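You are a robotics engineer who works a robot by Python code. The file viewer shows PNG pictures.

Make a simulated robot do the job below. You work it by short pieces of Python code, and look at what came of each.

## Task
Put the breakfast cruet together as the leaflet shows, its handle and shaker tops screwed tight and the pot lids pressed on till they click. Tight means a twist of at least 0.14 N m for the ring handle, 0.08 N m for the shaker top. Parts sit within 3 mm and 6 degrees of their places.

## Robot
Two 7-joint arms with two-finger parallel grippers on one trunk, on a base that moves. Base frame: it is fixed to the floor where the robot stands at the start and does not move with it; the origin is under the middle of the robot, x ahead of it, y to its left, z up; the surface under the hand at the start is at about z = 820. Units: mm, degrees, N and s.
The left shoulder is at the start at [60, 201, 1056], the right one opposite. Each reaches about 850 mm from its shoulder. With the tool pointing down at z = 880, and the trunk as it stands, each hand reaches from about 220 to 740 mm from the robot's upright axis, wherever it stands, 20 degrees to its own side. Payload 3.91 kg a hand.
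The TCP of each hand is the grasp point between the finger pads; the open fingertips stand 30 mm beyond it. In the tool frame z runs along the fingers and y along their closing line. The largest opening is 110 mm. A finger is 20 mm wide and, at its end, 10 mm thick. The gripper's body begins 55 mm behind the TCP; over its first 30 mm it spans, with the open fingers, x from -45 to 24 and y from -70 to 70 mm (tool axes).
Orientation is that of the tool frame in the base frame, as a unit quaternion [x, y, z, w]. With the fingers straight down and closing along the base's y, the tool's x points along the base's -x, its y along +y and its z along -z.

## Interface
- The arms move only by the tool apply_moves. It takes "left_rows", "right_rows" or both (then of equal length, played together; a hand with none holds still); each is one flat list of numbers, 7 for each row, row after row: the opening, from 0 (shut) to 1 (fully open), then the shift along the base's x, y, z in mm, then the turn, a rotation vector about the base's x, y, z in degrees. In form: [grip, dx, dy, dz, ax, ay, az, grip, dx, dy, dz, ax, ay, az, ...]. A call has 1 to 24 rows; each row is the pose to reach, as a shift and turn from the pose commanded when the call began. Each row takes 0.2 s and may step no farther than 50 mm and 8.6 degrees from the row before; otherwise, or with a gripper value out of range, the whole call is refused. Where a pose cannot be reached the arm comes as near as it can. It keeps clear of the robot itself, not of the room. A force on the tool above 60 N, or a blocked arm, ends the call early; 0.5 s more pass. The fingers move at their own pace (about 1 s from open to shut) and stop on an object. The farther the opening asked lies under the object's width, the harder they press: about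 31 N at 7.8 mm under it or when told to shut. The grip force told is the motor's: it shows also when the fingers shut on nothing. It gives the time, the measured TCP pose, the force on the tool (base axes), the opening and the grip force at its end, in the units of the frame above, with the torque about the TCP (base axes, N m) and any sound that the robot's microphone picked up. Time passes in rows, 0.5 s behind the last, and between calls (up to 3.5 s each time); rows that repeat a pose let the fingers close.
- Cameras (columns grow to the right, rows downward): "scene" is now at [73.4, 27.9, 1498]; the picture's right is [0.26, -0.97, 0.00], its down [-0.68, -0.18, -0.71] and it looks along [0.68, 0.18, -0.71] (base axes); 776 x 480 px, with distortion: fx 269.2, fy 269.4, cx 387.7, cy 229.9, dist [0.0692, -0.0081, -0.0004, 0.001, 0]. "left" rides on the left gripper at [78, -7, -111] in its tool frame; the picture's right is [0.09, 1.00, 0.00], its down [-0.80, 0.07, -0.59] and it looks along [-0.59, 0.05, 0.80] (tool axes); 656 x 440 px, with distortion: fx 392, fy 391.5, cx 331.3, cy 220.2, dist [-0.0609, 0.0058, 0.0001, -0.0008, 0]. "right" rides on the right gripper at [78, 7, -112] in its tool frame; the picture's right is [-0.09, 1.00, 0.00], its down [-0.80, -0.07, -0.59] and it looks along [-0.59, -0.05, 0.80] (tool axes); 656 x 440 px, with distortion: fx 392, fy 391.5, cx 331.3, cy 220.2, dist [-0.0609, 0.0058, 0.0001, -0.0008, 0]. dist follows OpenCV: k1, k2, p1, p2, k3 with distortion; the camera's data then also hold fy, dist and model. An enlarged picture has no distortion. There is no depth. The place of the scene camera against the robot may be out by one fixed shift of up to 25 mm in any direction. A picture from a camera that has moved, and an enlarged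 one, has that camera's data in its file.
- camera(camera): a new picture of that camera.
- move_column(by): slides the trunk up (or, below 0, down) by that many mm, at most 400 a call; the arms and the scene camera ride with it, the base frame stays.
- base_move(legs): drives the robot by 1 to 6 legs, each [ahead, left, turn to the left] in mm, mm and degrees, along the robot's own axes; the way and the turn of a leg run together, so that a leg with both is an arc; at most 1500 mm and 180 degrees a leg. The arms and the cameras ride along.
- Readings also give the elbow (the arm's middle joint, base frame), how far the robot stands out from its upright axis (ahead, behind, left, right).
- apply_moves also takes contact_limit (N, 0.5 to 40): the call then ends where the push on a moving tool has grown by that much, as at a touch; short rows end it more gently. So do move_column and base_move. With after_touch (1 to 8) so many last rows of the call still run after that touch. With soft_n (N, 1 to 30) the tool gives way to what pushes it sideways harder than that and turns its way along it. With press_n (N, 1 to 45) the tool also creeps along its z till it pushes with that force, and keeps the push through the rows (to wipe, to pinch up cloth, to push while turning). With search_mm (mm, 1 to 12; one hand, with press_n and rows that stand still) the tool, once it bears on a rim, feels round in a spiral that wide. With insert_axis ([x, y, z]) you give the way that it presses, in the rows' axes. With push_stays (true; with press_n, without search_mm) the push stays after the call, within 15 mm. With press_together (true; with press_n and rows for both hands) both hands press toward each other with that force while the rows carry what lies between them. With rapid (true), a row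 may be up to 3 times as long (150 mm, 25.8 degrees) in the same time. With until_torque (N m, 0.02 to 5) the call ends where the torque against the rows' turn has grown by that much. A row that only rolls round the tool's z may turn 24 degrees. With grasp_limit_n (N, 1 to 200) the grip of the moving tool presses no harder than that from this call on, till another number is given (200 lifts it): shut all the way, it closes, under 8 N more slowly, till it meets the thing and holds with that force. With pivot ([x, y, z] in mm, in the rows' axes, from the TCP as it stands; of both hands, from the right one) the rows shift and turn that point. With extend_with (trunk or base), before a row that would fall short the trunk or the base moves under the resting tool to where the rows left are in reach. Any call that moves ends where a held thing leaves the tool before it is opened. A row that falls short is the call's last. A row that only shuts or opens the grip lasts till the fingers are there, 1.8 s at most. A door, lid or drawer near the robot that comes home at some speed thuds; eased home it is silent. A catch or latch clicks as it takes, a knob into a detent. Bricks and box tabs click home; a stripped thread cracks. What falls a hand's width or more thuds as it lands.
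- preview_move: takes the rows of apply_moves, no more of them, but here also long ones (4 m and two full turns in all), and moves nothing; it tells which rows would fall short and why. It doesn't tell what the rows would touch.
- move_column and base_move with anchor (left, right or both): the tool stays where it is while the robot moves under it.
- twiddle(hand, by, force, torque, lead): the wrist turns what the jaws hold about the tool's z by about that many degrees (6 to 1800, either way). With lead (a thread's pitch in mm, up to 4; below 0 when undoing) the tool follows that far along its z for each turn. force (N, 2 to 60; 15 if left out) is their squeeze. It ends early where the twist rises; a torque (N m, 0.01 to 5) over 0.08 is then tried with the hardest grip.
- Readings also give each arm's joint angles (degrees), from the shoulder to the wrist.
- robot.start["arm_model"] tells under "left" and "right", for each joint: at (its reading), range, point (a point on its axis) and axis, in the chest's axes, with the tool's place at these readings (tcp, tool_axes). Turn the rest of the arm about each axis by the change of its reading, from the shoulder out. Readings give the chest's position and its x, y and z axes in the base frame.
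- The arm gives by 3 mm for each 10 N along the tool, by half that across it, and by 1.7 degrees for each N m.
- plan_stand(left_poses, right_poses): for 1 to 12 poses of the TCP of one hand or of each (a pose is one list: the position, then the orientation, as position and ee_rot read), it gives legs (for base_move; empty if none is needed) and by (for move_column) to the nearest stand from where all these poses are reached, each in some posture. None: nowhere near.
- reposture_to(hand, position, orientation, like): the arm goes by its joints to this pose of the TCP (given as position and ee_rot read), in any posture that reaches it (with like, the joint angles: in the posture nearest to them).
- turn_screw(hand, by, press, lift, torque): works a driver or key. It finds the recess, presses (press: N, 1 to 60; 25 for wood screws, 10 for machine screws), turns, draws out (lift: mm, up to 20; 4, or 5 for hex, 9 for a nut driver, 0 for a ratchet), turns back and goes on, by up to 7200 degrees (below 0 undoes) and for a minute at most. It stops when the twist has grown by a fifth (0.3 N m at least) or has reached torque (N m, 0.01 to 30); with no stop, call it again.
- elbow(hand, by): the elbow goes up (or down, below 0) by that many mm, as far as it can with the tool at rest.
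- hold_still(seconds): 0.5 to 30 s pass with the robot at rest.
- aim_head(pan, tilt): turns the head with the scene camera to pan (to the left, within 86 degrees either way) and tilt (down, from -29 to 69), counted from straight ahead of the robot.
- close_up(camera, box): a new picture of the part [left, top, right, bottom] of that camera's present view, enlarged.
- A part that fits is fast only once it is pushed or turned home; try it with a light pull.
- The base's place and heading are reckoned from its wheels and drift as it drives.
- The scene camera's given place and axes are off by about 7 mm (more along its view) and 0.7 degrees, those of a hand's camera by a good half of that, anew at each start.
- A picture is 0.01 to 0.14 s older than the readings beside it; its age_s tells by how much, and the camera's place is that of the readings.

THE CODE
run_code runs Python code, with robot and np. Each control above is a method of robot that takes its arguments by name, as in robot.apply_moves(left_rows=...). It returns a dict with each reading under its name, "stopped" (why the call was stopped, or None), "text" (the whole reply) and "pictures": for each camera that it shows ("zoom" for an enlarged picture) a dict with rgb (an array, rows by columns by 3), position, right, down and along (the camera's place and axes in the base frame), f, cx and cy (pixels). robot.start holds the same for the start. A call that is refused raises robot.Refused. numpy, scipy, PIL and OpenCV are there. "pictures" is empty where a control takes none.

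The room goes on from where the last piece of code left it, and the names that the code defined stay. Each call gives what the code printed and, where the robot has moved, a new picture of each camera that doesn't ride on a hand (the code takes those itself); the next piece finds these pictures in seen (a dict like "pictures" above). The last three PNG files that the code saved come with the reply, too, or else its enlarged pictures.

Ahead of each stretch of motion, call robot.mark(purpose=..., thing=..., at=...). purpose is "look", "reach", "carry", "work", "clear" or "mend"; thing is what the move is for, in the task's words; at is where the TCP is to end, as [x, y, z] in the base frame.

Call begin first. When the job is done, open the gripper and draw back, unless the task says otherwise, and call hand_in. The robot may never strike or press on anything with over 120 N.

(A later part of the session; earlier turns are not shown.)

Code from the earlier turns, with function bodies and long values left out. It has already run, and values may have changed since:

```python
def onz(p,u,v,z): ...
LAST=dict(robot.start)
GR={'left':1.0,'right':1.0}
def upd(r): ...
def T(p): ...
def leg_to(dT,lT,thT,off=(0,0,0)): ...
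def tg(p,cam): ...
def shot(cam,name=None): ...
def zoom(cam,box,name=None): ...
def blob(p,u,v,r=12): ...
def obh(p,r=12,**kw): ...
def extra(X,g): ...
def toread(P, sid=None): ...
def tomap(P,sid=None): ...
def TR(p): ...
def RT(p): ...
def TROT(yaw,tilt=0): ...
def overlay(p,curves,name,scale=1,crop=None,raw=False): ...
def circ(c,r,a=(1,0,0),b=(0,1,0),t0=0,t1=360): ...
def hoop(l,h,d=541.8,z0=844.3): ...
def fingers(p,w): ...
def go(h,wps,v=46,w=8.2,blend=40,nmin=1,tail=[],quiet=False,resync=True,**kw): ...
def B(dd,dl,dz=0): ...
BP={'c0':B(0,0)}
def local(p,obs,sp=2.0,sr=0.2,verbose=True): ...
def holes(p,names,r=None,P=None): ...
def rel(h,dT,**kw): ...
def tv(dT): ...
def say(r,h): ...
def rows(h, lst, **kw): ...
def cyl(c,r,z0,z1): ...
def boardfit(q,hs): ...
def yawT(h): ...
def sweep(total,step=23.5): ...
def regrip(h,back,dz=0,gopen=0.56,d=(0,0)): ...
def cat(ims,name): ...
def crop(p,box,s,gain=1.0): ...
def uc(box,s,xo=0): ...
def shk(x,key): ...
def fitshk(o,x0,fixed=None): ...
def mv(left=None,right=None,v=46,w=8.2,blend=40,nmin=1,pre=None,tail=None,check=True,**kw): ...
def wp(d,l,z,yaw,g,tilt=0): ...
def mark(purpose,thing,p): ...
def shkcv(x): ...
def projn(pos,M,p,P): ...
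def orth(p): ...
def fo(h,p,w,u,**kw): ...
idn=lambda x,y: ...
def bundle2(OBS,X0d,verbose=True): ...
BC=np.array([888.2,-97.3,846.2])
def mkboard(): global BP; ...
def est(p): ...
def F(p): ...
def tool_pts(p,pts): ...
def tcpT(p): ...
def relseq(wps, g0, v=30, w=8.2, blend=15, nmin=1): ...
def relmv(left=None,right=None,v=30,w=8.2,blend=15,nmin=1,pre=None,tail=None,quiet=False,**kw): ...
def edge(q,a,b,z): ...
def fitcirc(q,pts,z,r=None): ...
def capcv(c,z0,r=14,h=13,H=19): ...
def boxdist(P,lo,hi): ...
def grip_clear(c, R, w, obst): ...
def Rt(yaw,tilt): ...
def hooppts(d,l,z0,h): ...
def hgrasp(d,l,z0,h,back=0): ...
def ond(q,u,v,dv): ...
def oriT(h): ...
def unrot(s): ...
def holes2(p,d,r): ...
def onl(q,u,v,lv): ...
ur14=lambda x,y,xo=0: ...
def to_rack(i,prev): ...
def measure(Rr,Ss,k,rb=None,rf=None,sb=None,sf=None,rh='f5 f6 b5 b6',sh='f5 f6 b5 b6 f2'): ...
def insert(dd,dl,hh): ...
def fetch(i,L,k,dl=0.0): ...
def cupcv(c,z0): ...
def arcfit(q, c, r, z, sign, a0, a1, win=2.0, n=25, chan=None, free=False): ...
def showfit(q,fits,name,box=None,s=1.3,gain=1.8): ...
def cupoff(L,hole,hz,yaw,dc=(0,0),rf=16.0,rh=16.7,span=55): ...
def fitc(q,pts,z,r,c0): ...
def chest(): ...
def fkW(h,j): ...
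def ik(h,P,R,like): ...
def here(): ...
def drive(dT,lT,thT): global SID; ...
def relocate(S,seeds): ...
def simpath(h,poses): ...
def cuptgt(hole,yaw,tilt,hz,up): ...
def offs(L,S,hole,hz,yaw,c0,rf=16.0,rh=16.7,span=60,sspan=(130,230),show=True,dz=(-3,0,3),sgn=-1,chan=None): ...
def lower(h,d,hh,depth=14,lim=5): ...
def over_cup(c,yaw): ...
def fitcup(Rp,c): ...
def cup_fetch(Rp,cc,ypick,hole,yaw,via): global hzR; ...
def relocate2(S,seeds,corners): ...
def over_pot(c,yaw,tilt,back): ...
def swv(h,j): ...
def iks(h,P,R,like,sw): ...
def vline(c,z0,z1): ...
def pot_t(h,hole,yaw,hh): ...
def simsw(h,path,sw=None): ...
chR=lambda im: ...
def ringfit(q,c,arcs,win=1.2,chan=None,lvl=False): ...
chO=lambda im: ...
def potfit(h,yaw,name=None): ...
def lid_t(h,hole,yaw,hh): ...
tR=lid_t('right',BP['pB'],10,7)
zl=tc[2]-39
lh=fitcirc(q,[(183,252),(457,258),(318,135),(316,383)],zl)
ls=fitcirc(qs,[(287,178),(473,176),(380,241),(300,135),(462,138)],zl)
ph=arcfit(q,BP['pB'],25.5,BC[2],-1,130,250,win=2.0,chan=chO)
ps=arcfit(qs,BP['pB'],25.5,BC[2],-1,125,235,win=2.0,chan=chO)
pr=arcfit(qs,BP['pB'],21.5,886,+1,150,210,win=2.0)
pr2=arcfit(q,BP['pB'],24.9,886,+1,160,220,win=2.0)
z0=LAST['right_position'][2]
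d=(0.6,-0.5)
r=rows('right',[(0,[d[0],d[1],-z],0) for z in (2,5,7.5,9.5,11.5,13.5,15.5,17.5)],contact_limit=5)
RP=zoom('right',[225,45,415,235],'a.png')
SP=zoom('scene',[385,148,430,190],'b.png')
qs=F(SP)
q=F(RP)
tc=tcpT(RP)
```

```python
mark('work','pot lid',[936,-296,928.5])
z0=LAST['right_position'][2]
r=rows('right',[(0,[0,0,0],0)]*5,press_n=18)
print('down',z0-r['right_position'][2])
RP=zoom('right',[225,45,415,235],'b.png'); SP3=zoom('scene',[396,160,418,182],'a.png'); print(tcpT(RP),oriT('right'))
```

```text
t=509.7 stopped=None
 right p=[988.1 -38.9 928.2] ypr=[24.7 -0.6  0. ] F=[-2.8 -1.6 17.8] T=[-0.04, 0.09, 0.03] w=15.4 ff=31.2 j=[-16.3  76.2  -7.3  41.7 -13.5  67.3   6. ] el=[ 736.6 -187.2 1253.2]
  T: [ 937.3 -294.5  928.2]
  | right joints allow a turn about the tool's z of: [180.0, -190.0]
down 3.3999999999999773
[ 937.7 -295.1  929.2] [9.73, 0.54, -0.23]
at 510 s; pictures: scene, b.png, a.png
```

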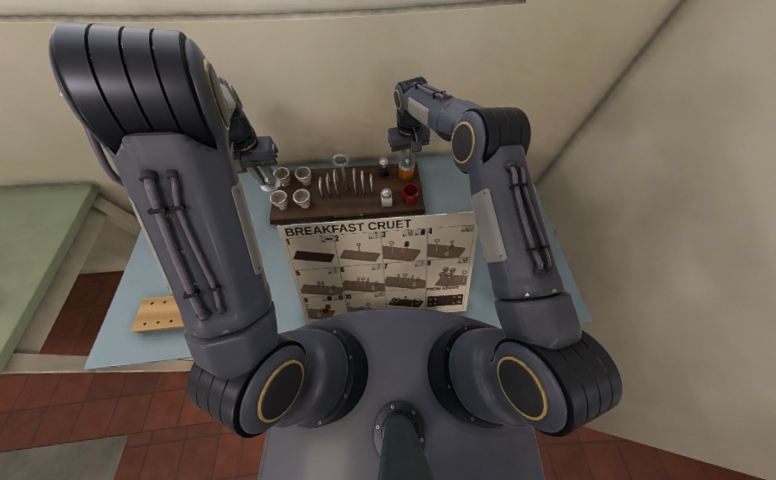

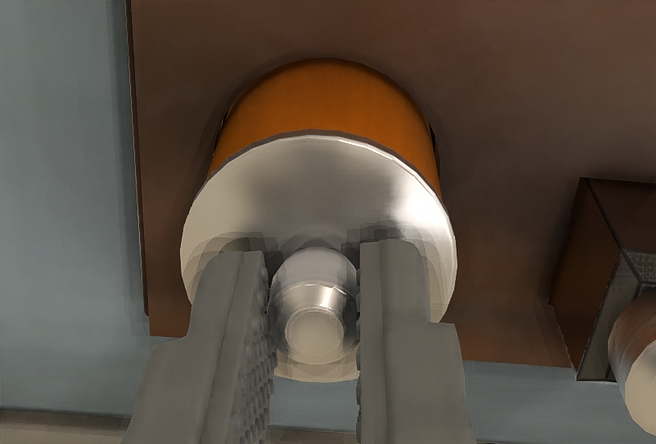

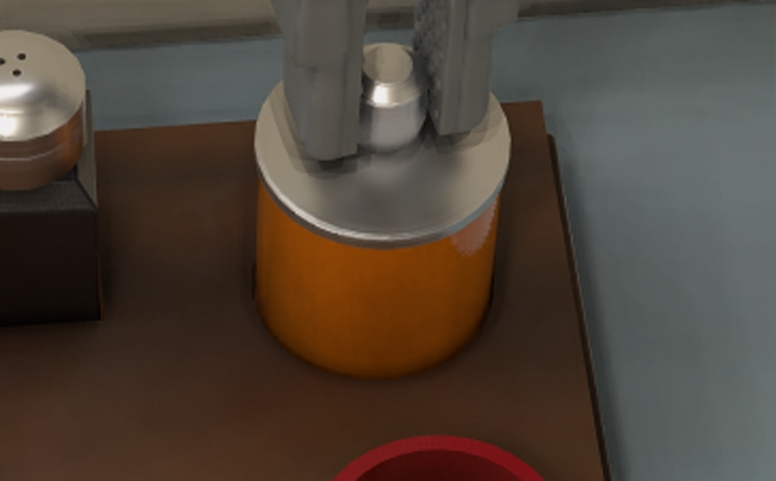

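```python
z0=LAST['right_position'][2]
r=rows('right',[(0,[0,0,z],0) for z in (4,8,11,12,12,12)])
print('up',r['right_position'][2]-z0,r.get('right_mean force'))
RP5=zoom('right',[225,45,415,235],'b.png'); SP4=zoom('scene',[396,160,418,182],'a.png'); print(tcpT(RP5),oriT('right'))
```

```text
t=510.9 stopped=None
 right p=[986.6 -39.9 932.4] ypr=[24.8 -0.3 -0.2] F=[-0.4  0.4 -1.1] T=[0.02, 0.03, -0.01] w=15.4 ff=30.7 j=[-16.6  75.5  -7.4  42.7 -13.6  67.2   6.1] el=[ 734.1 -190.9 1257.8]
  T: [ 935.6 -295.1  932.4]
  | right joints allow a turn about the tool's z of: [180.0, -190.0]
up 4.199999999999932 [0.06, -0.08, -0.9]
[ 935.8 -296.2  932. ] [9.84, 0.17, -0.27]
at 511 s; pictures: scene, b.png, a.png
```

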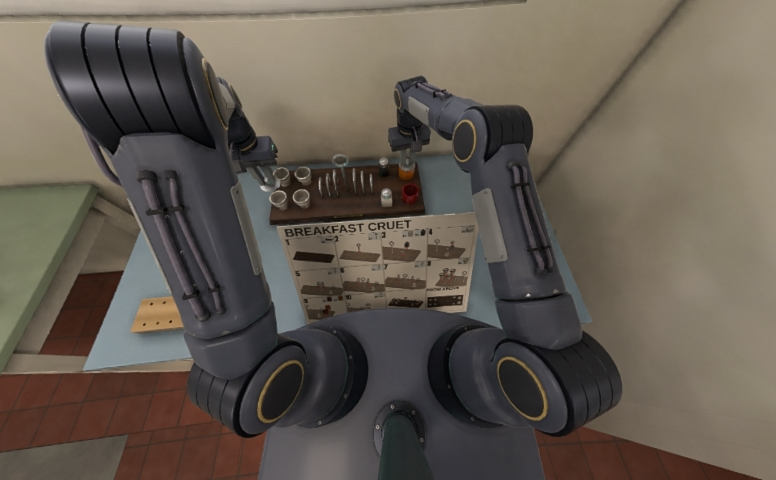

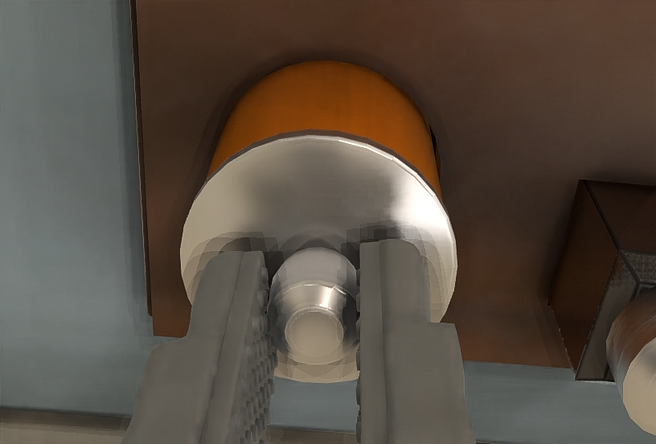

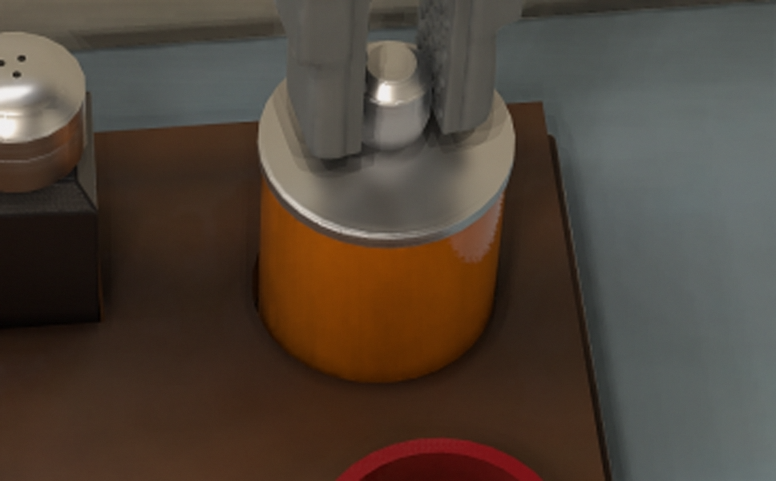

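```python
mark('work','pot lid',[936,-295.5,928.5])
r=rows('right',[(0,[0.3,0,-2.5],0),(0,[0.4,0,-4.4],0),(0,[0.4,0,-4.4],0)])
mark('clear','pot lid',[936,-297,990])
r=upd(robot.apply_moves(right_rows=[0.36,0,0,0,0,0,0])); GR['right']=0.36; say(r,'right')
tL=lid_t('left',(840.3,-295.3),-10,7); print(tL)
mark('carry','pot lid',tL-[0,0,12])
r=mv(left=[wp(822,-190,1021,-6,0),wp(tL[0],tL[1]+8,985,-10,0),wp(tL[0],tL[1],962,-10,0),wp(*tL,-10,0)],
     right=[wp(934,-298,1000,10,0.36),wp(800,-590,1020,0,0.6)],blend=30)
LP=zoom('left',[240,45,430,235],'a.png'); SP=zoom('scene',[385,150,435,210],'b.png'); print(tcpT(LP),oriT('left'))
```

```text
t=511.7 stopped=None
 right p=[987.3 -39.7 929.8] ypr=[24.8 -0.3 -0.2] F=[-1.9 -0.7  3.8] T=[-0.09, 0.06, 0.02] w=15.4 ff=31.1 j=[-16.5  75.9  -7.4  42.3 -13.6  67.3   6.1] el=[ 736.8 -187.4 1256.5]
  T: [ 936.3 -295.1  929.8]
  | right joints allow a turn about the tool's z of: [180.0, -190.0]
t=512.9 stopped=None
 right p=[987.7 -38.6 929.7] ypr=[24.8 -0.1 -0.1] F=[ 0.4 -0.2  0.1] T=[0.0, 0.0, 0.02] w=39.1 ff=0.1 j=[-16.4  75.9  -7.4  42.1 -13.5  67.5   6. ] el=[ 736.8 -187.4 1256.5]
  T: [ 937.  -294.1  929.7]
  | right joints allow a turn about the tool's z of: [180.0, -190.0]
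[ 838.4 -294.8  940.5]
t=516.5 stopped=None
 left p=[893.9 -66.2 939.9] ypr=[5.  0.  0.1] F=[0.2 0.2 0.7] T=[0.01, -0.01, -0.01] w=15.7 ff=31.0 j=[-44.3  74.1 -37.4  64.2  21.5  58.5  10.1] el=[ 624.9  -44.6 1309. ]
  T: [ 839.3 -296.6  939.9]
  | left joints allow a turn about the tool's z of: [220.0, -180.0]
  | right joints allow a turn about the tool's z of: [220.0, -180.0]
  elbowT [ 585.  -206.1 1309. ] yawT -9.9
t=516.5 stopped=None
 right p=[ 930.9 -360.2 1017. ] ypr=[15.2 -0.2  0.3] F=[ 0.1 -0.8  0.4] T=[0.0, -0.03, -0.01] w=65.7 ff=0.1 j=[  5.5  38.1 -12.1  79.8 -13.8  58.  -12.3] el=[ 660.9 -372.7 1385.4]
  T: [ 799.  -590.1 1017. ]
  | left joints allow a turn about the tool's z of: [220.0, -180.0]
  | right joints allow a turn about the tool's z of: [220.0, -180.0]
  elbowT [ 534.9 -532.4 1385.4] yawT 0.2
[ 839.2 -297.6  940.3] [-9.94, 0.01, 0.11]
at 516 s; pictures: scene, a.png, b.png
```

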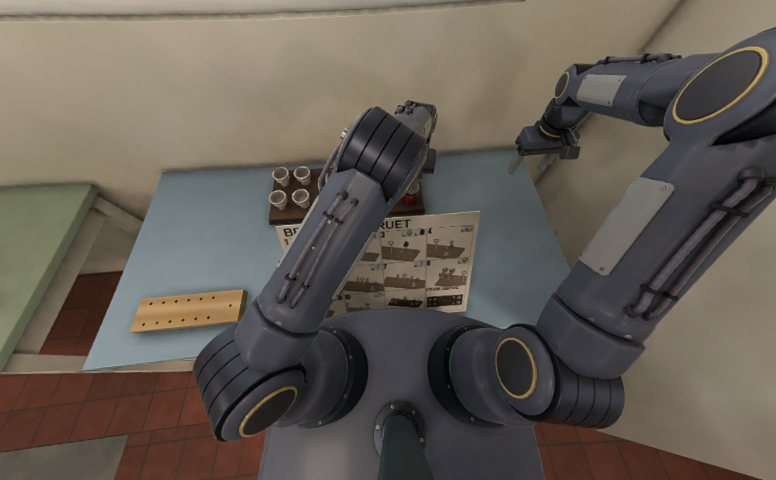

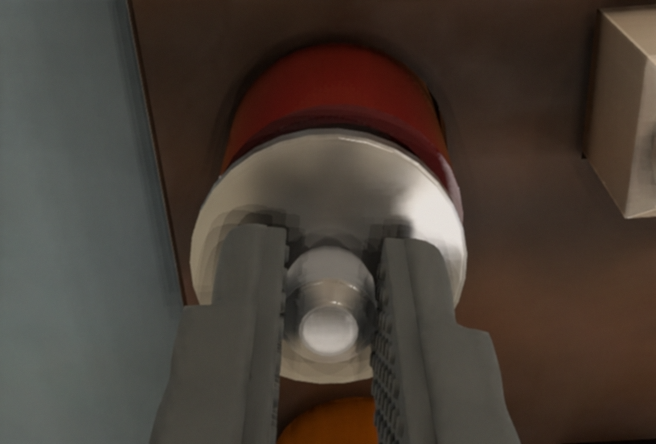

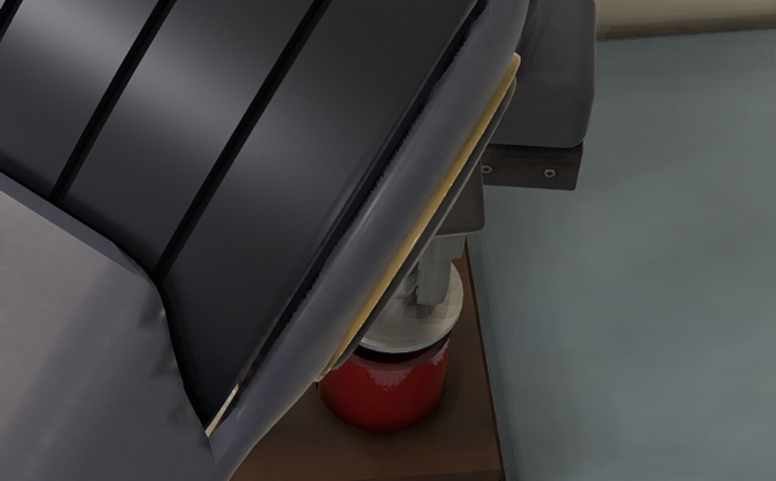

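```python
q=F(LP); qs=F(SP); tc=tcpT(LP); zl=tc[2]-38.7
lh=fitcirc(q,[(190,252),(466,256),(332,134),(328,383)],zl); print('lid hand',lh)
ph=arcfit(q,BP['pF'],25.5,BC[2],-1,110,230,win=2.0,chan=chR); print('hole hand',ph[:2])
pr2=fitcirc(q,[(335,106),(280,115),(245,143),(400,118),(440,150),(458,190)],886.3,24.9); print('outer rim hand',pr2)
ls=arcfit(qs,lh[0],25.5,zl-2.5,-1,170,290,win=2.5); print('lid scene',ls[:2])
pr=arcfit(qs,BP['pF'],21.5,886.3,+1,150,220,win=2.0,chan=chR); print('inner rim scene',pr[:2])
cat([showfit(q,[(lh[0],25.5,zl),(pr2[0],24.9,886.3),(ph[0],25.5,BC[2])],None,(160,20,500,400),1.3,2.2),showfit(qs,[(ls[0],25.5,zl-2.5),(pr[0],21.5,886.3)],None,(300,250,480,440),2.6)],'a.png')
```

```text
lid hand (array([ 841.2, -297.9,   25.6]), np.float64(0.05))
hole hand (array([ 840.9, -295.4]), 0.07)
outer rim hand (array([ 840.5, -295.9,   24.9]), np.float64(0.4))
lid scene (array([ 839.9, -296.9]), 0.14)
inner rim scene (array([ 841.3, -293.2]), 0.38)
at 516 s; pictures: a.png
```

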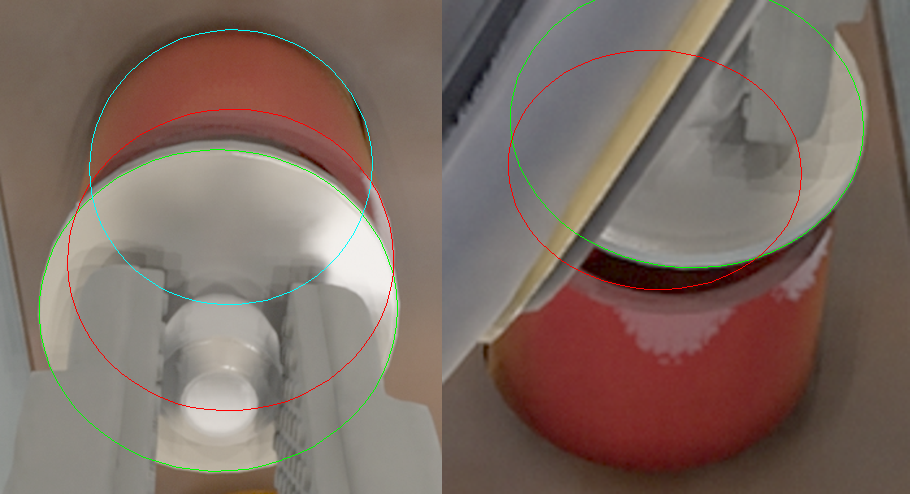

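```python
mark('carry','pot lid',tL-[0,0,12])
z0=LAST['left_position'][2]; d=(-0.2,1.7)
r=rows('left',[(0,[d[0],d[1],-z],0) for z in (1.5,4,6.5,8.5,10.5,12.5,14.5,16.5)],contact_limit=5)
print('down',z0-r['left_position'][2])
LP=zoom('left',[240,45,430,235],'a.png'); SP=zoom('scene',[398,178,426,208],'b.png'); tc=tcpT(LP); print(tc,oriT('left'))
q=F(LP); print('hole hand',arcfit(q,BP['pF'],25.5,BC[2],-1,110,230,win=2.0,chan=chR)[:2])
```

```text
t=518.5 stopped=stopped in row 8 (left hand): the force on the tool changed by as much as was asked; the commanded pose now lies on the row's line, as far along as the tool got
 left p=[894.6 -63.4 928.4] ypr=[ 5.  0. -0.] F=[ 0.6 -0.6 -0.3] T=[-0.03, 0.03, 0.01] w=15.7 ff=30.7 j=[-43.6  74.7 -37.   64.8  21.6  57.    9.6] el=[ 628.2  -42.8 1306.5]
  T: [ 840.7 -294.   928.4]
  | left joints allow a turn about the tool's z of: [220.0, -180.0]
  | heard: snap
  | stopped in row 8 (left hand): the force on the tool changed by as much as was asked; the commanded pose now lies on the row's line, as far along as the tool got
down 11.5
[ 839.7 -294.3  929.5] [-9.94, -0.0, 0.0]
hole hand (array([ 841.4, -295.7]), 0.06)
at 518 s; pictures: scene, a.png, b.png
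```

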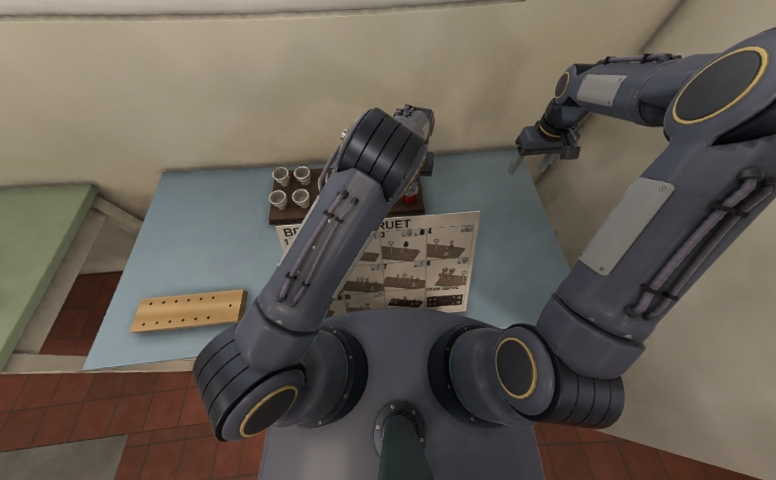

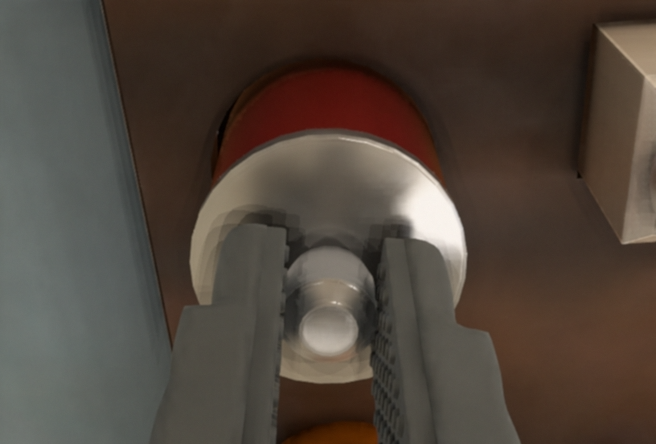

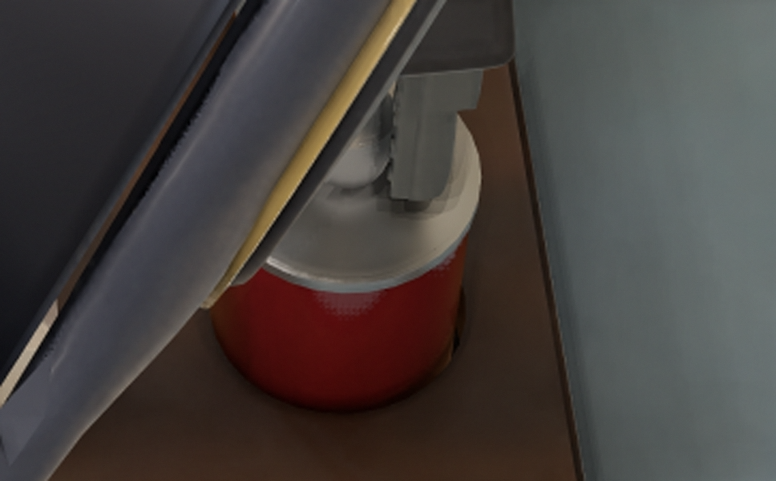

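```python
mark('work','pot lid',[839,-295,932.5])
z0=LAST['left_position'][2]
r=rows('left',[(0,[-0.3,-0.5,z],0) for z in (2,4,4,4)])
print('up',r['left_position'][2]-z0,r.get('left_mean force'))
LP=zoom('left',[240,45,430,235],'a.png'); SP=zoom('scene',[398,178,426,208],'b.png'); tc=tcpT(LP); print(tc,oriT('left'))
```

```text
t=519.3 stopped=None
 left p=[891.6 -63.4 933.5] ypr=[ 5.  0. -0.] F=[-1.1 -0.7 -1.2] T=[-0.02, 0.0, 0.01] w=15.7 ff=30.8 j=[-43.9  74.2 -37.1  65.1  21.5  57.3   9.7] el=[ 625.   -40.6 1307.3]
  T: [ 837.8 -293.3  933.5]
  | left joints allow a turn about the tool's z of: [220.0, -180.0]
up 5.100000000000023 [0.17, -0.41, -1.15]
[ 837.8 -293.8  934.6] [-9.94, -0.0, 0.0]
at 519 s; pictures: scene, a.png, b.png
```

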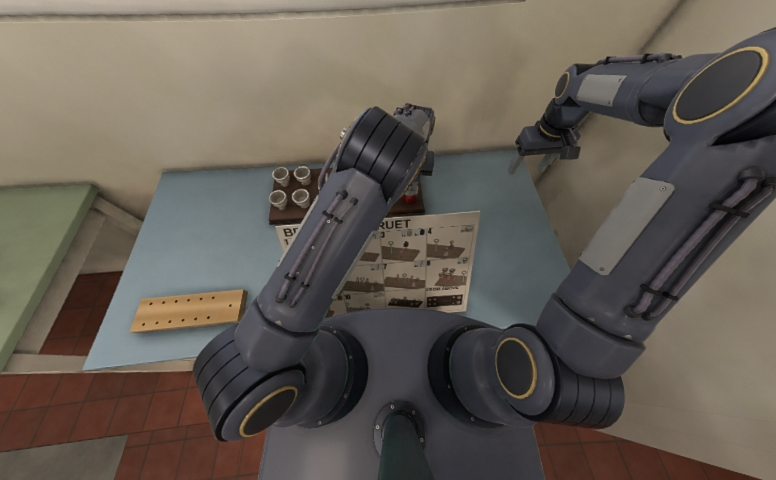

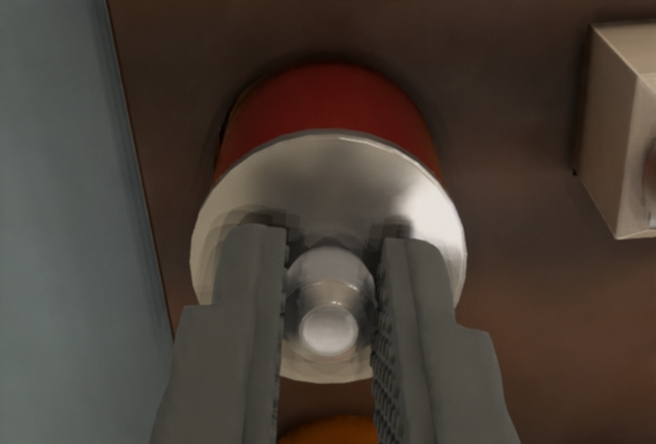

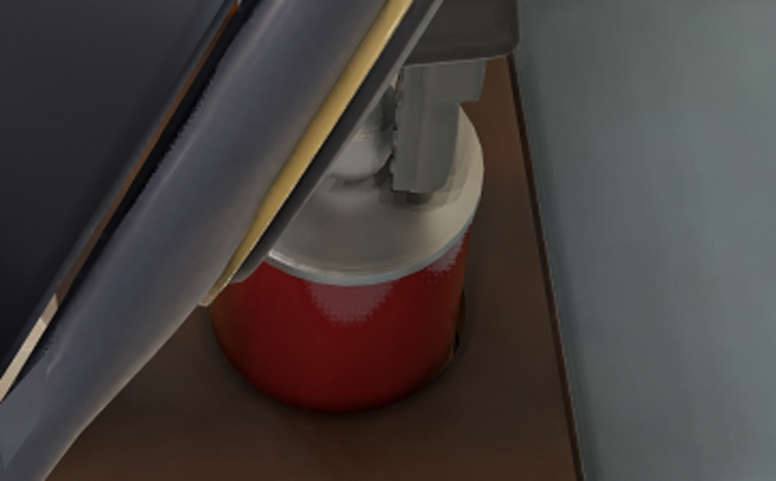

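```python
mark('work','pot lid',[839,-295,928.5])
z0=LAST['left_position'][2]
r=rows('left',[(0,[0.2,-0.6,-z],0) for z in (3,6,9,11.5,11.5,11.5)])
print('down',z0-r['left_position'][2],r.get('left_mean force'))
LP=zoom('left',[240,45,430,235],'a.png'); SP=zoom('scene',[398,178,426,208],'b.png'); tc=tcpT(LP); print(tc,oriT('left'))
```

```text
t=520.6 stopped=None
 left p=[893.4 -63.9 928.7] ypr=[ 5.  -0.1  0.1] F=[-3.2  2.1 17.1] T=[0.06, 0.07, -0.01] w=15.7 ff=31.0 j=[-43.6  74.9 -36.8  64.5  21.4  57.    9.8] el=[ 627.5  -44.1 1304.1]
  T: [ 839.4 -294.2  928.7]
  | left joints allow a turn about the tool's z of: [220.0, -180.0]
down 4.7999999999999545 [-2.93, 1.1, 16.72]
[ 839.  -294.3  929.5] [-9.94, 0.12, 0.11]
at 521 s; pictures: scene, a.png, b.png
```

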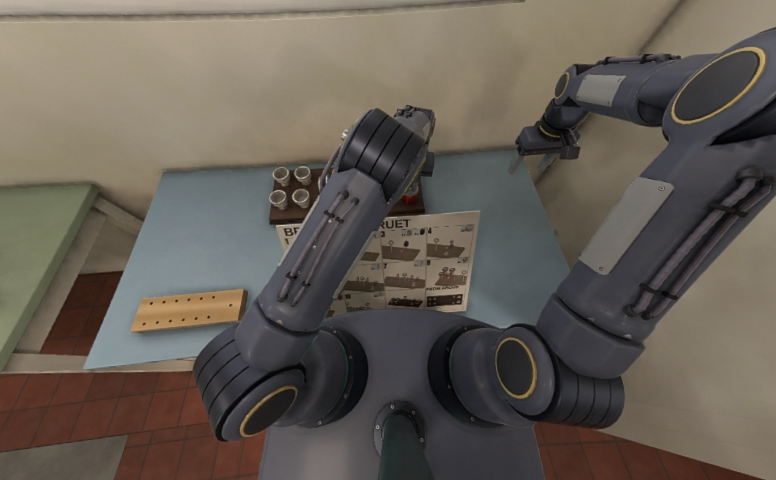

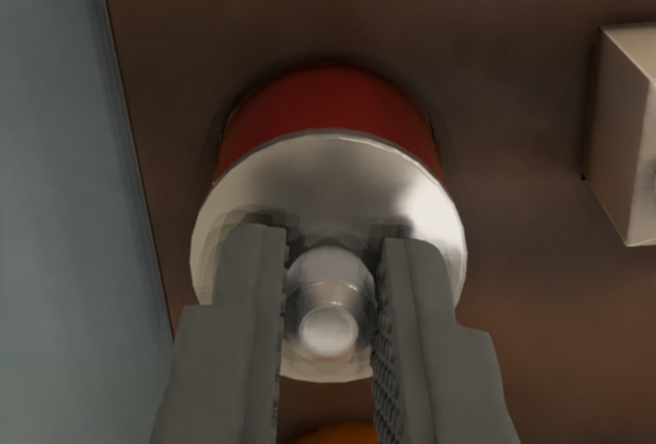

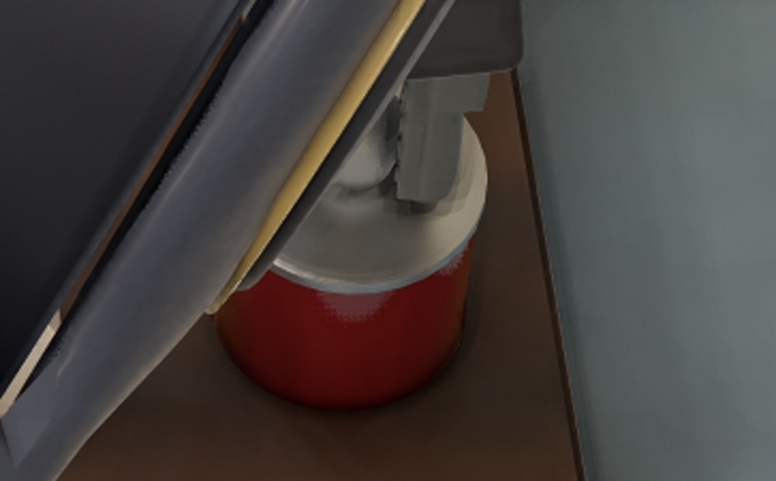

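```python
mark('clear','pot lid',[790,230,1030])
r=upd(robot.apply_moves(left_rows=[0,0,0,3.5,0,0,0, 0,0,0,6,0,0,0, 0.36,0,0,6,0,0,0])); GR['left']=0.36; say(r,'left')
if r['left_width']>30:
    r=mv(left=[wp(837,-294,1000,-10,0.36),wp(815,-190,1045,-6,0.45),wp(790,230,1040,5,0.6)],blend=35)
SF=zoom('scene',[260,140,435,235],'a.png'); SF2=zoom('scene',[370,148,430,212],'b.png'); SF3=zoom('scene',[262,150,385,220],'c.png')
```

```text
t=521.7 stopped=None
 left p=[893.3 -64.8 926.9] ypr=[5.  0.1 0.2] F=[-0.5 -0.4 -0.2] T=[-0.02, -0.01, 0.04] w=39.3 ff=0.1 j=[-43.6  75.  -36.8  64.5  21.4  57.   10. ] el=[ 627.5  -44.1 1304.1]
  T: [ 839.  -295.   926.9]
  | left joints allow a turn about the tool's z of: [220.0, -180.0]
t=526.3 stopped=None
 left p=[ 706.2  430.2 1043.6] ypr=[20.1 -0.4 -0.2] F=[-0.8  0.   0.3] T=[0.0, 0.01, 0.0] w=66.5 ff=0.1 j=[ -2.7  36.3 -50.   81.8  13.5  60.2 -34.1] el=[ 543.8  212.4 1401.7]
  T: [ 786.3  231.5 1043.6]
  | left joints allow a turn about the tool's z of: [160.0, -240.0]
  elbowT [ 573.1   63.1 1401.7] yawT 5.2
at 526 s; pictures: scene, a.png, b.png, c.png
```

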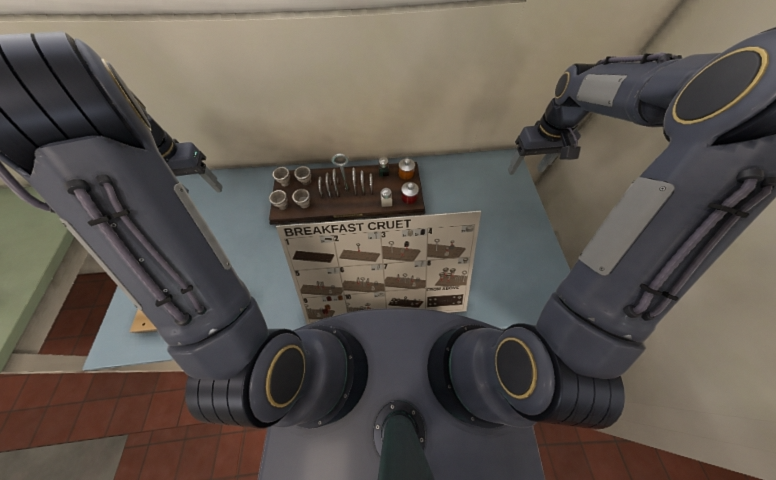

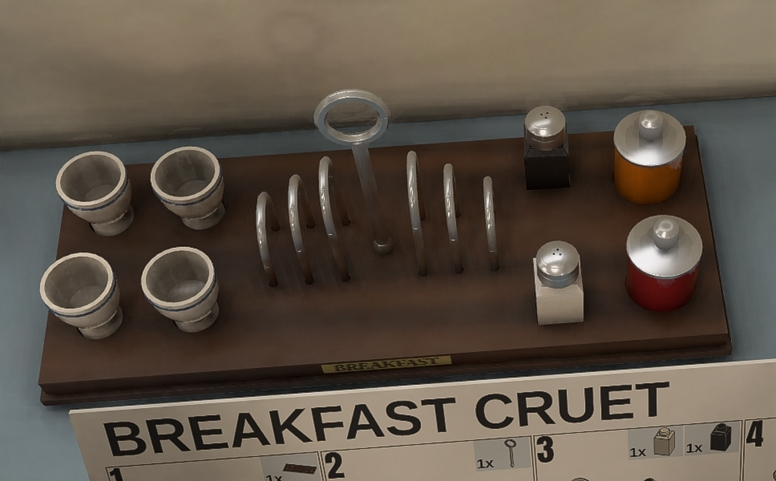

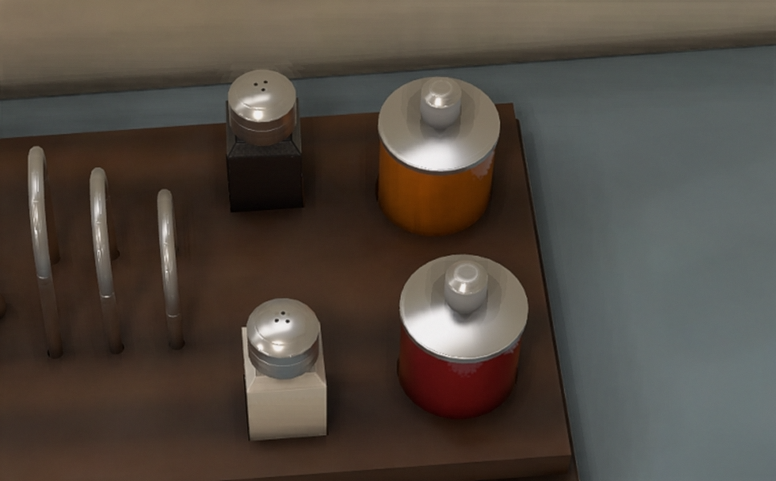

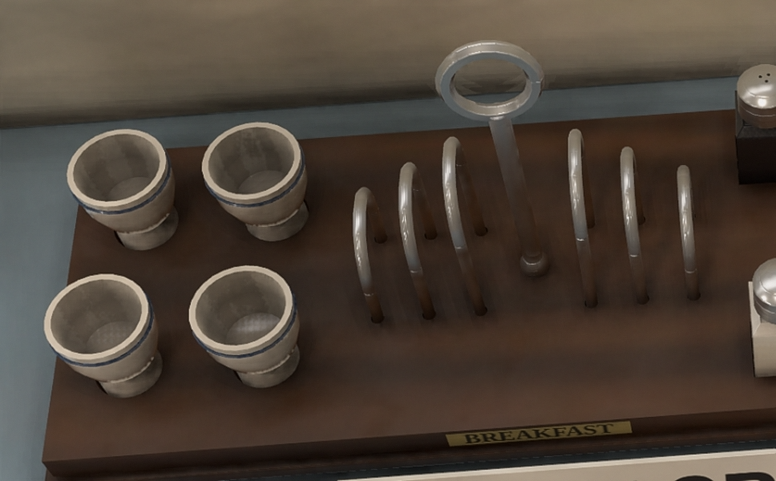

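```python
q2=F(SF2); q3=F(SF3)
def zfit(q,u,v,c):
    zs=np.linspace(850,1020,1701); P=np.array([T(onz(q,u,v,z))[:2] for z in zs]); k=np.argmin(np.linalg.norm(P-np.array(c[:2]),axis=1)); return round(zs[k]-BC[2],1),(P[k]-c[:2]).round(1)
for nm,uv in (('pB',(441,88)),('pF',(467,272)),('sB',(262,88)),('sF',(283,318))): print(nm,'top over board, side miss',zfit(q2,*uv,BP[nm]))
for nm,pts in (('e2',[(67,172),(168,166),(120,129),(113,209)]),('e4',[(202,166),(304,160),(255,122),(250,202)]),('e1',[(45,322),(149,315),(99,274),(93,361)]),('e3',[(189,313),(293,306),(243,265),(238,352)])):
    best=min(((np.linalg.norm(fitcirc(q3,pts,z)[0][:2]-BP[nm][:2]),z) for z in np.arange(880,900,0.5))); print(nm,'rim over board %.1f miss %.1f'%(best[1]-BC[2],best[0]),fitcirc(q3,pts,best[1]))
for nm,uv in (('1',(363,189)),('2',(409,164)),('3',(452,139)),('4',(576,131)),('5',(627,149)),('6',(684,167))):
    c=(BP['f'+nm]+BP['b'+nm])/2; print('hoop',nm,zfit(q3,*uv,c))
Zl=zoom('scene',[250,190,510,350],'a.png'); Zf=zoom('scene',[385,283,472,315],'b.png')
print(LAST['left_width'],LAST['right_width'])
```

```text
pB top over board, side miss (np.float64(65.3), array([0. , 0.1]))
pF top over board, side miss (np.float64(66.2), array([0.1, 0.7]))
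sB top over board, side miss (np.float64(59.3), array([0.1, 0.7]))
sF top over board, side miss (np.float64(61.1), array([0. , 1.1]))
e2 rim over board 43.8 miss 0.7 (array([933.6, 105.1,  25.2]), np.float64(0.18))
e4 rim over board 42.8 miss 0.6 (array([932.9,  38.1,  25.4]), np.float64(0.03))
e1 rim over board 44.8 miss 0.4 (array([843.6, 105.4,  24.8]), np.float64(0.29))
e3 rim over board 44.3 miss 0.2 (array([843.1,  37.6,  24.8]), np.float64(0.25))
hoop 1 (np.float64(67.5), array([ 2.1, -6.4]))
hoop 2 (np.float64(83.8), array([ 1.6, -5.8]))
hoop 3 (np.float64(100.2), array([ 0.7, -2.9]))
hoop 4 (np.float64(100.0), array([ 0.5, -4.2]))
hoop 5 (np.float64(85.5), array([ 0. , -0.2]))
hoop 6 (np.float64(69.7), array([-0. , -0.1]))
66.5 65.7
at 526 s; pictures: a.png, b.png
```

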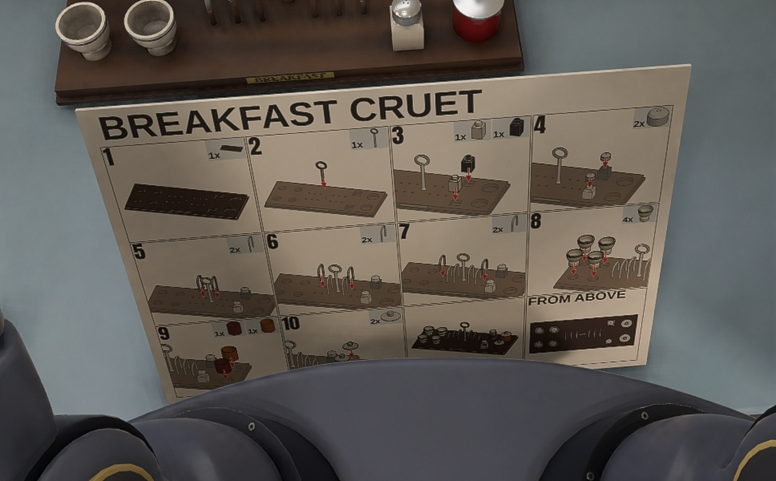

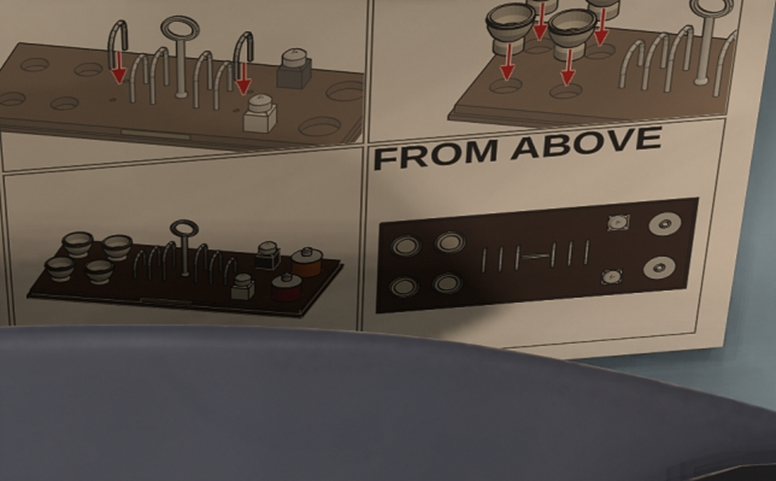

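Request:
hand_in()

```text
Handed in.
```

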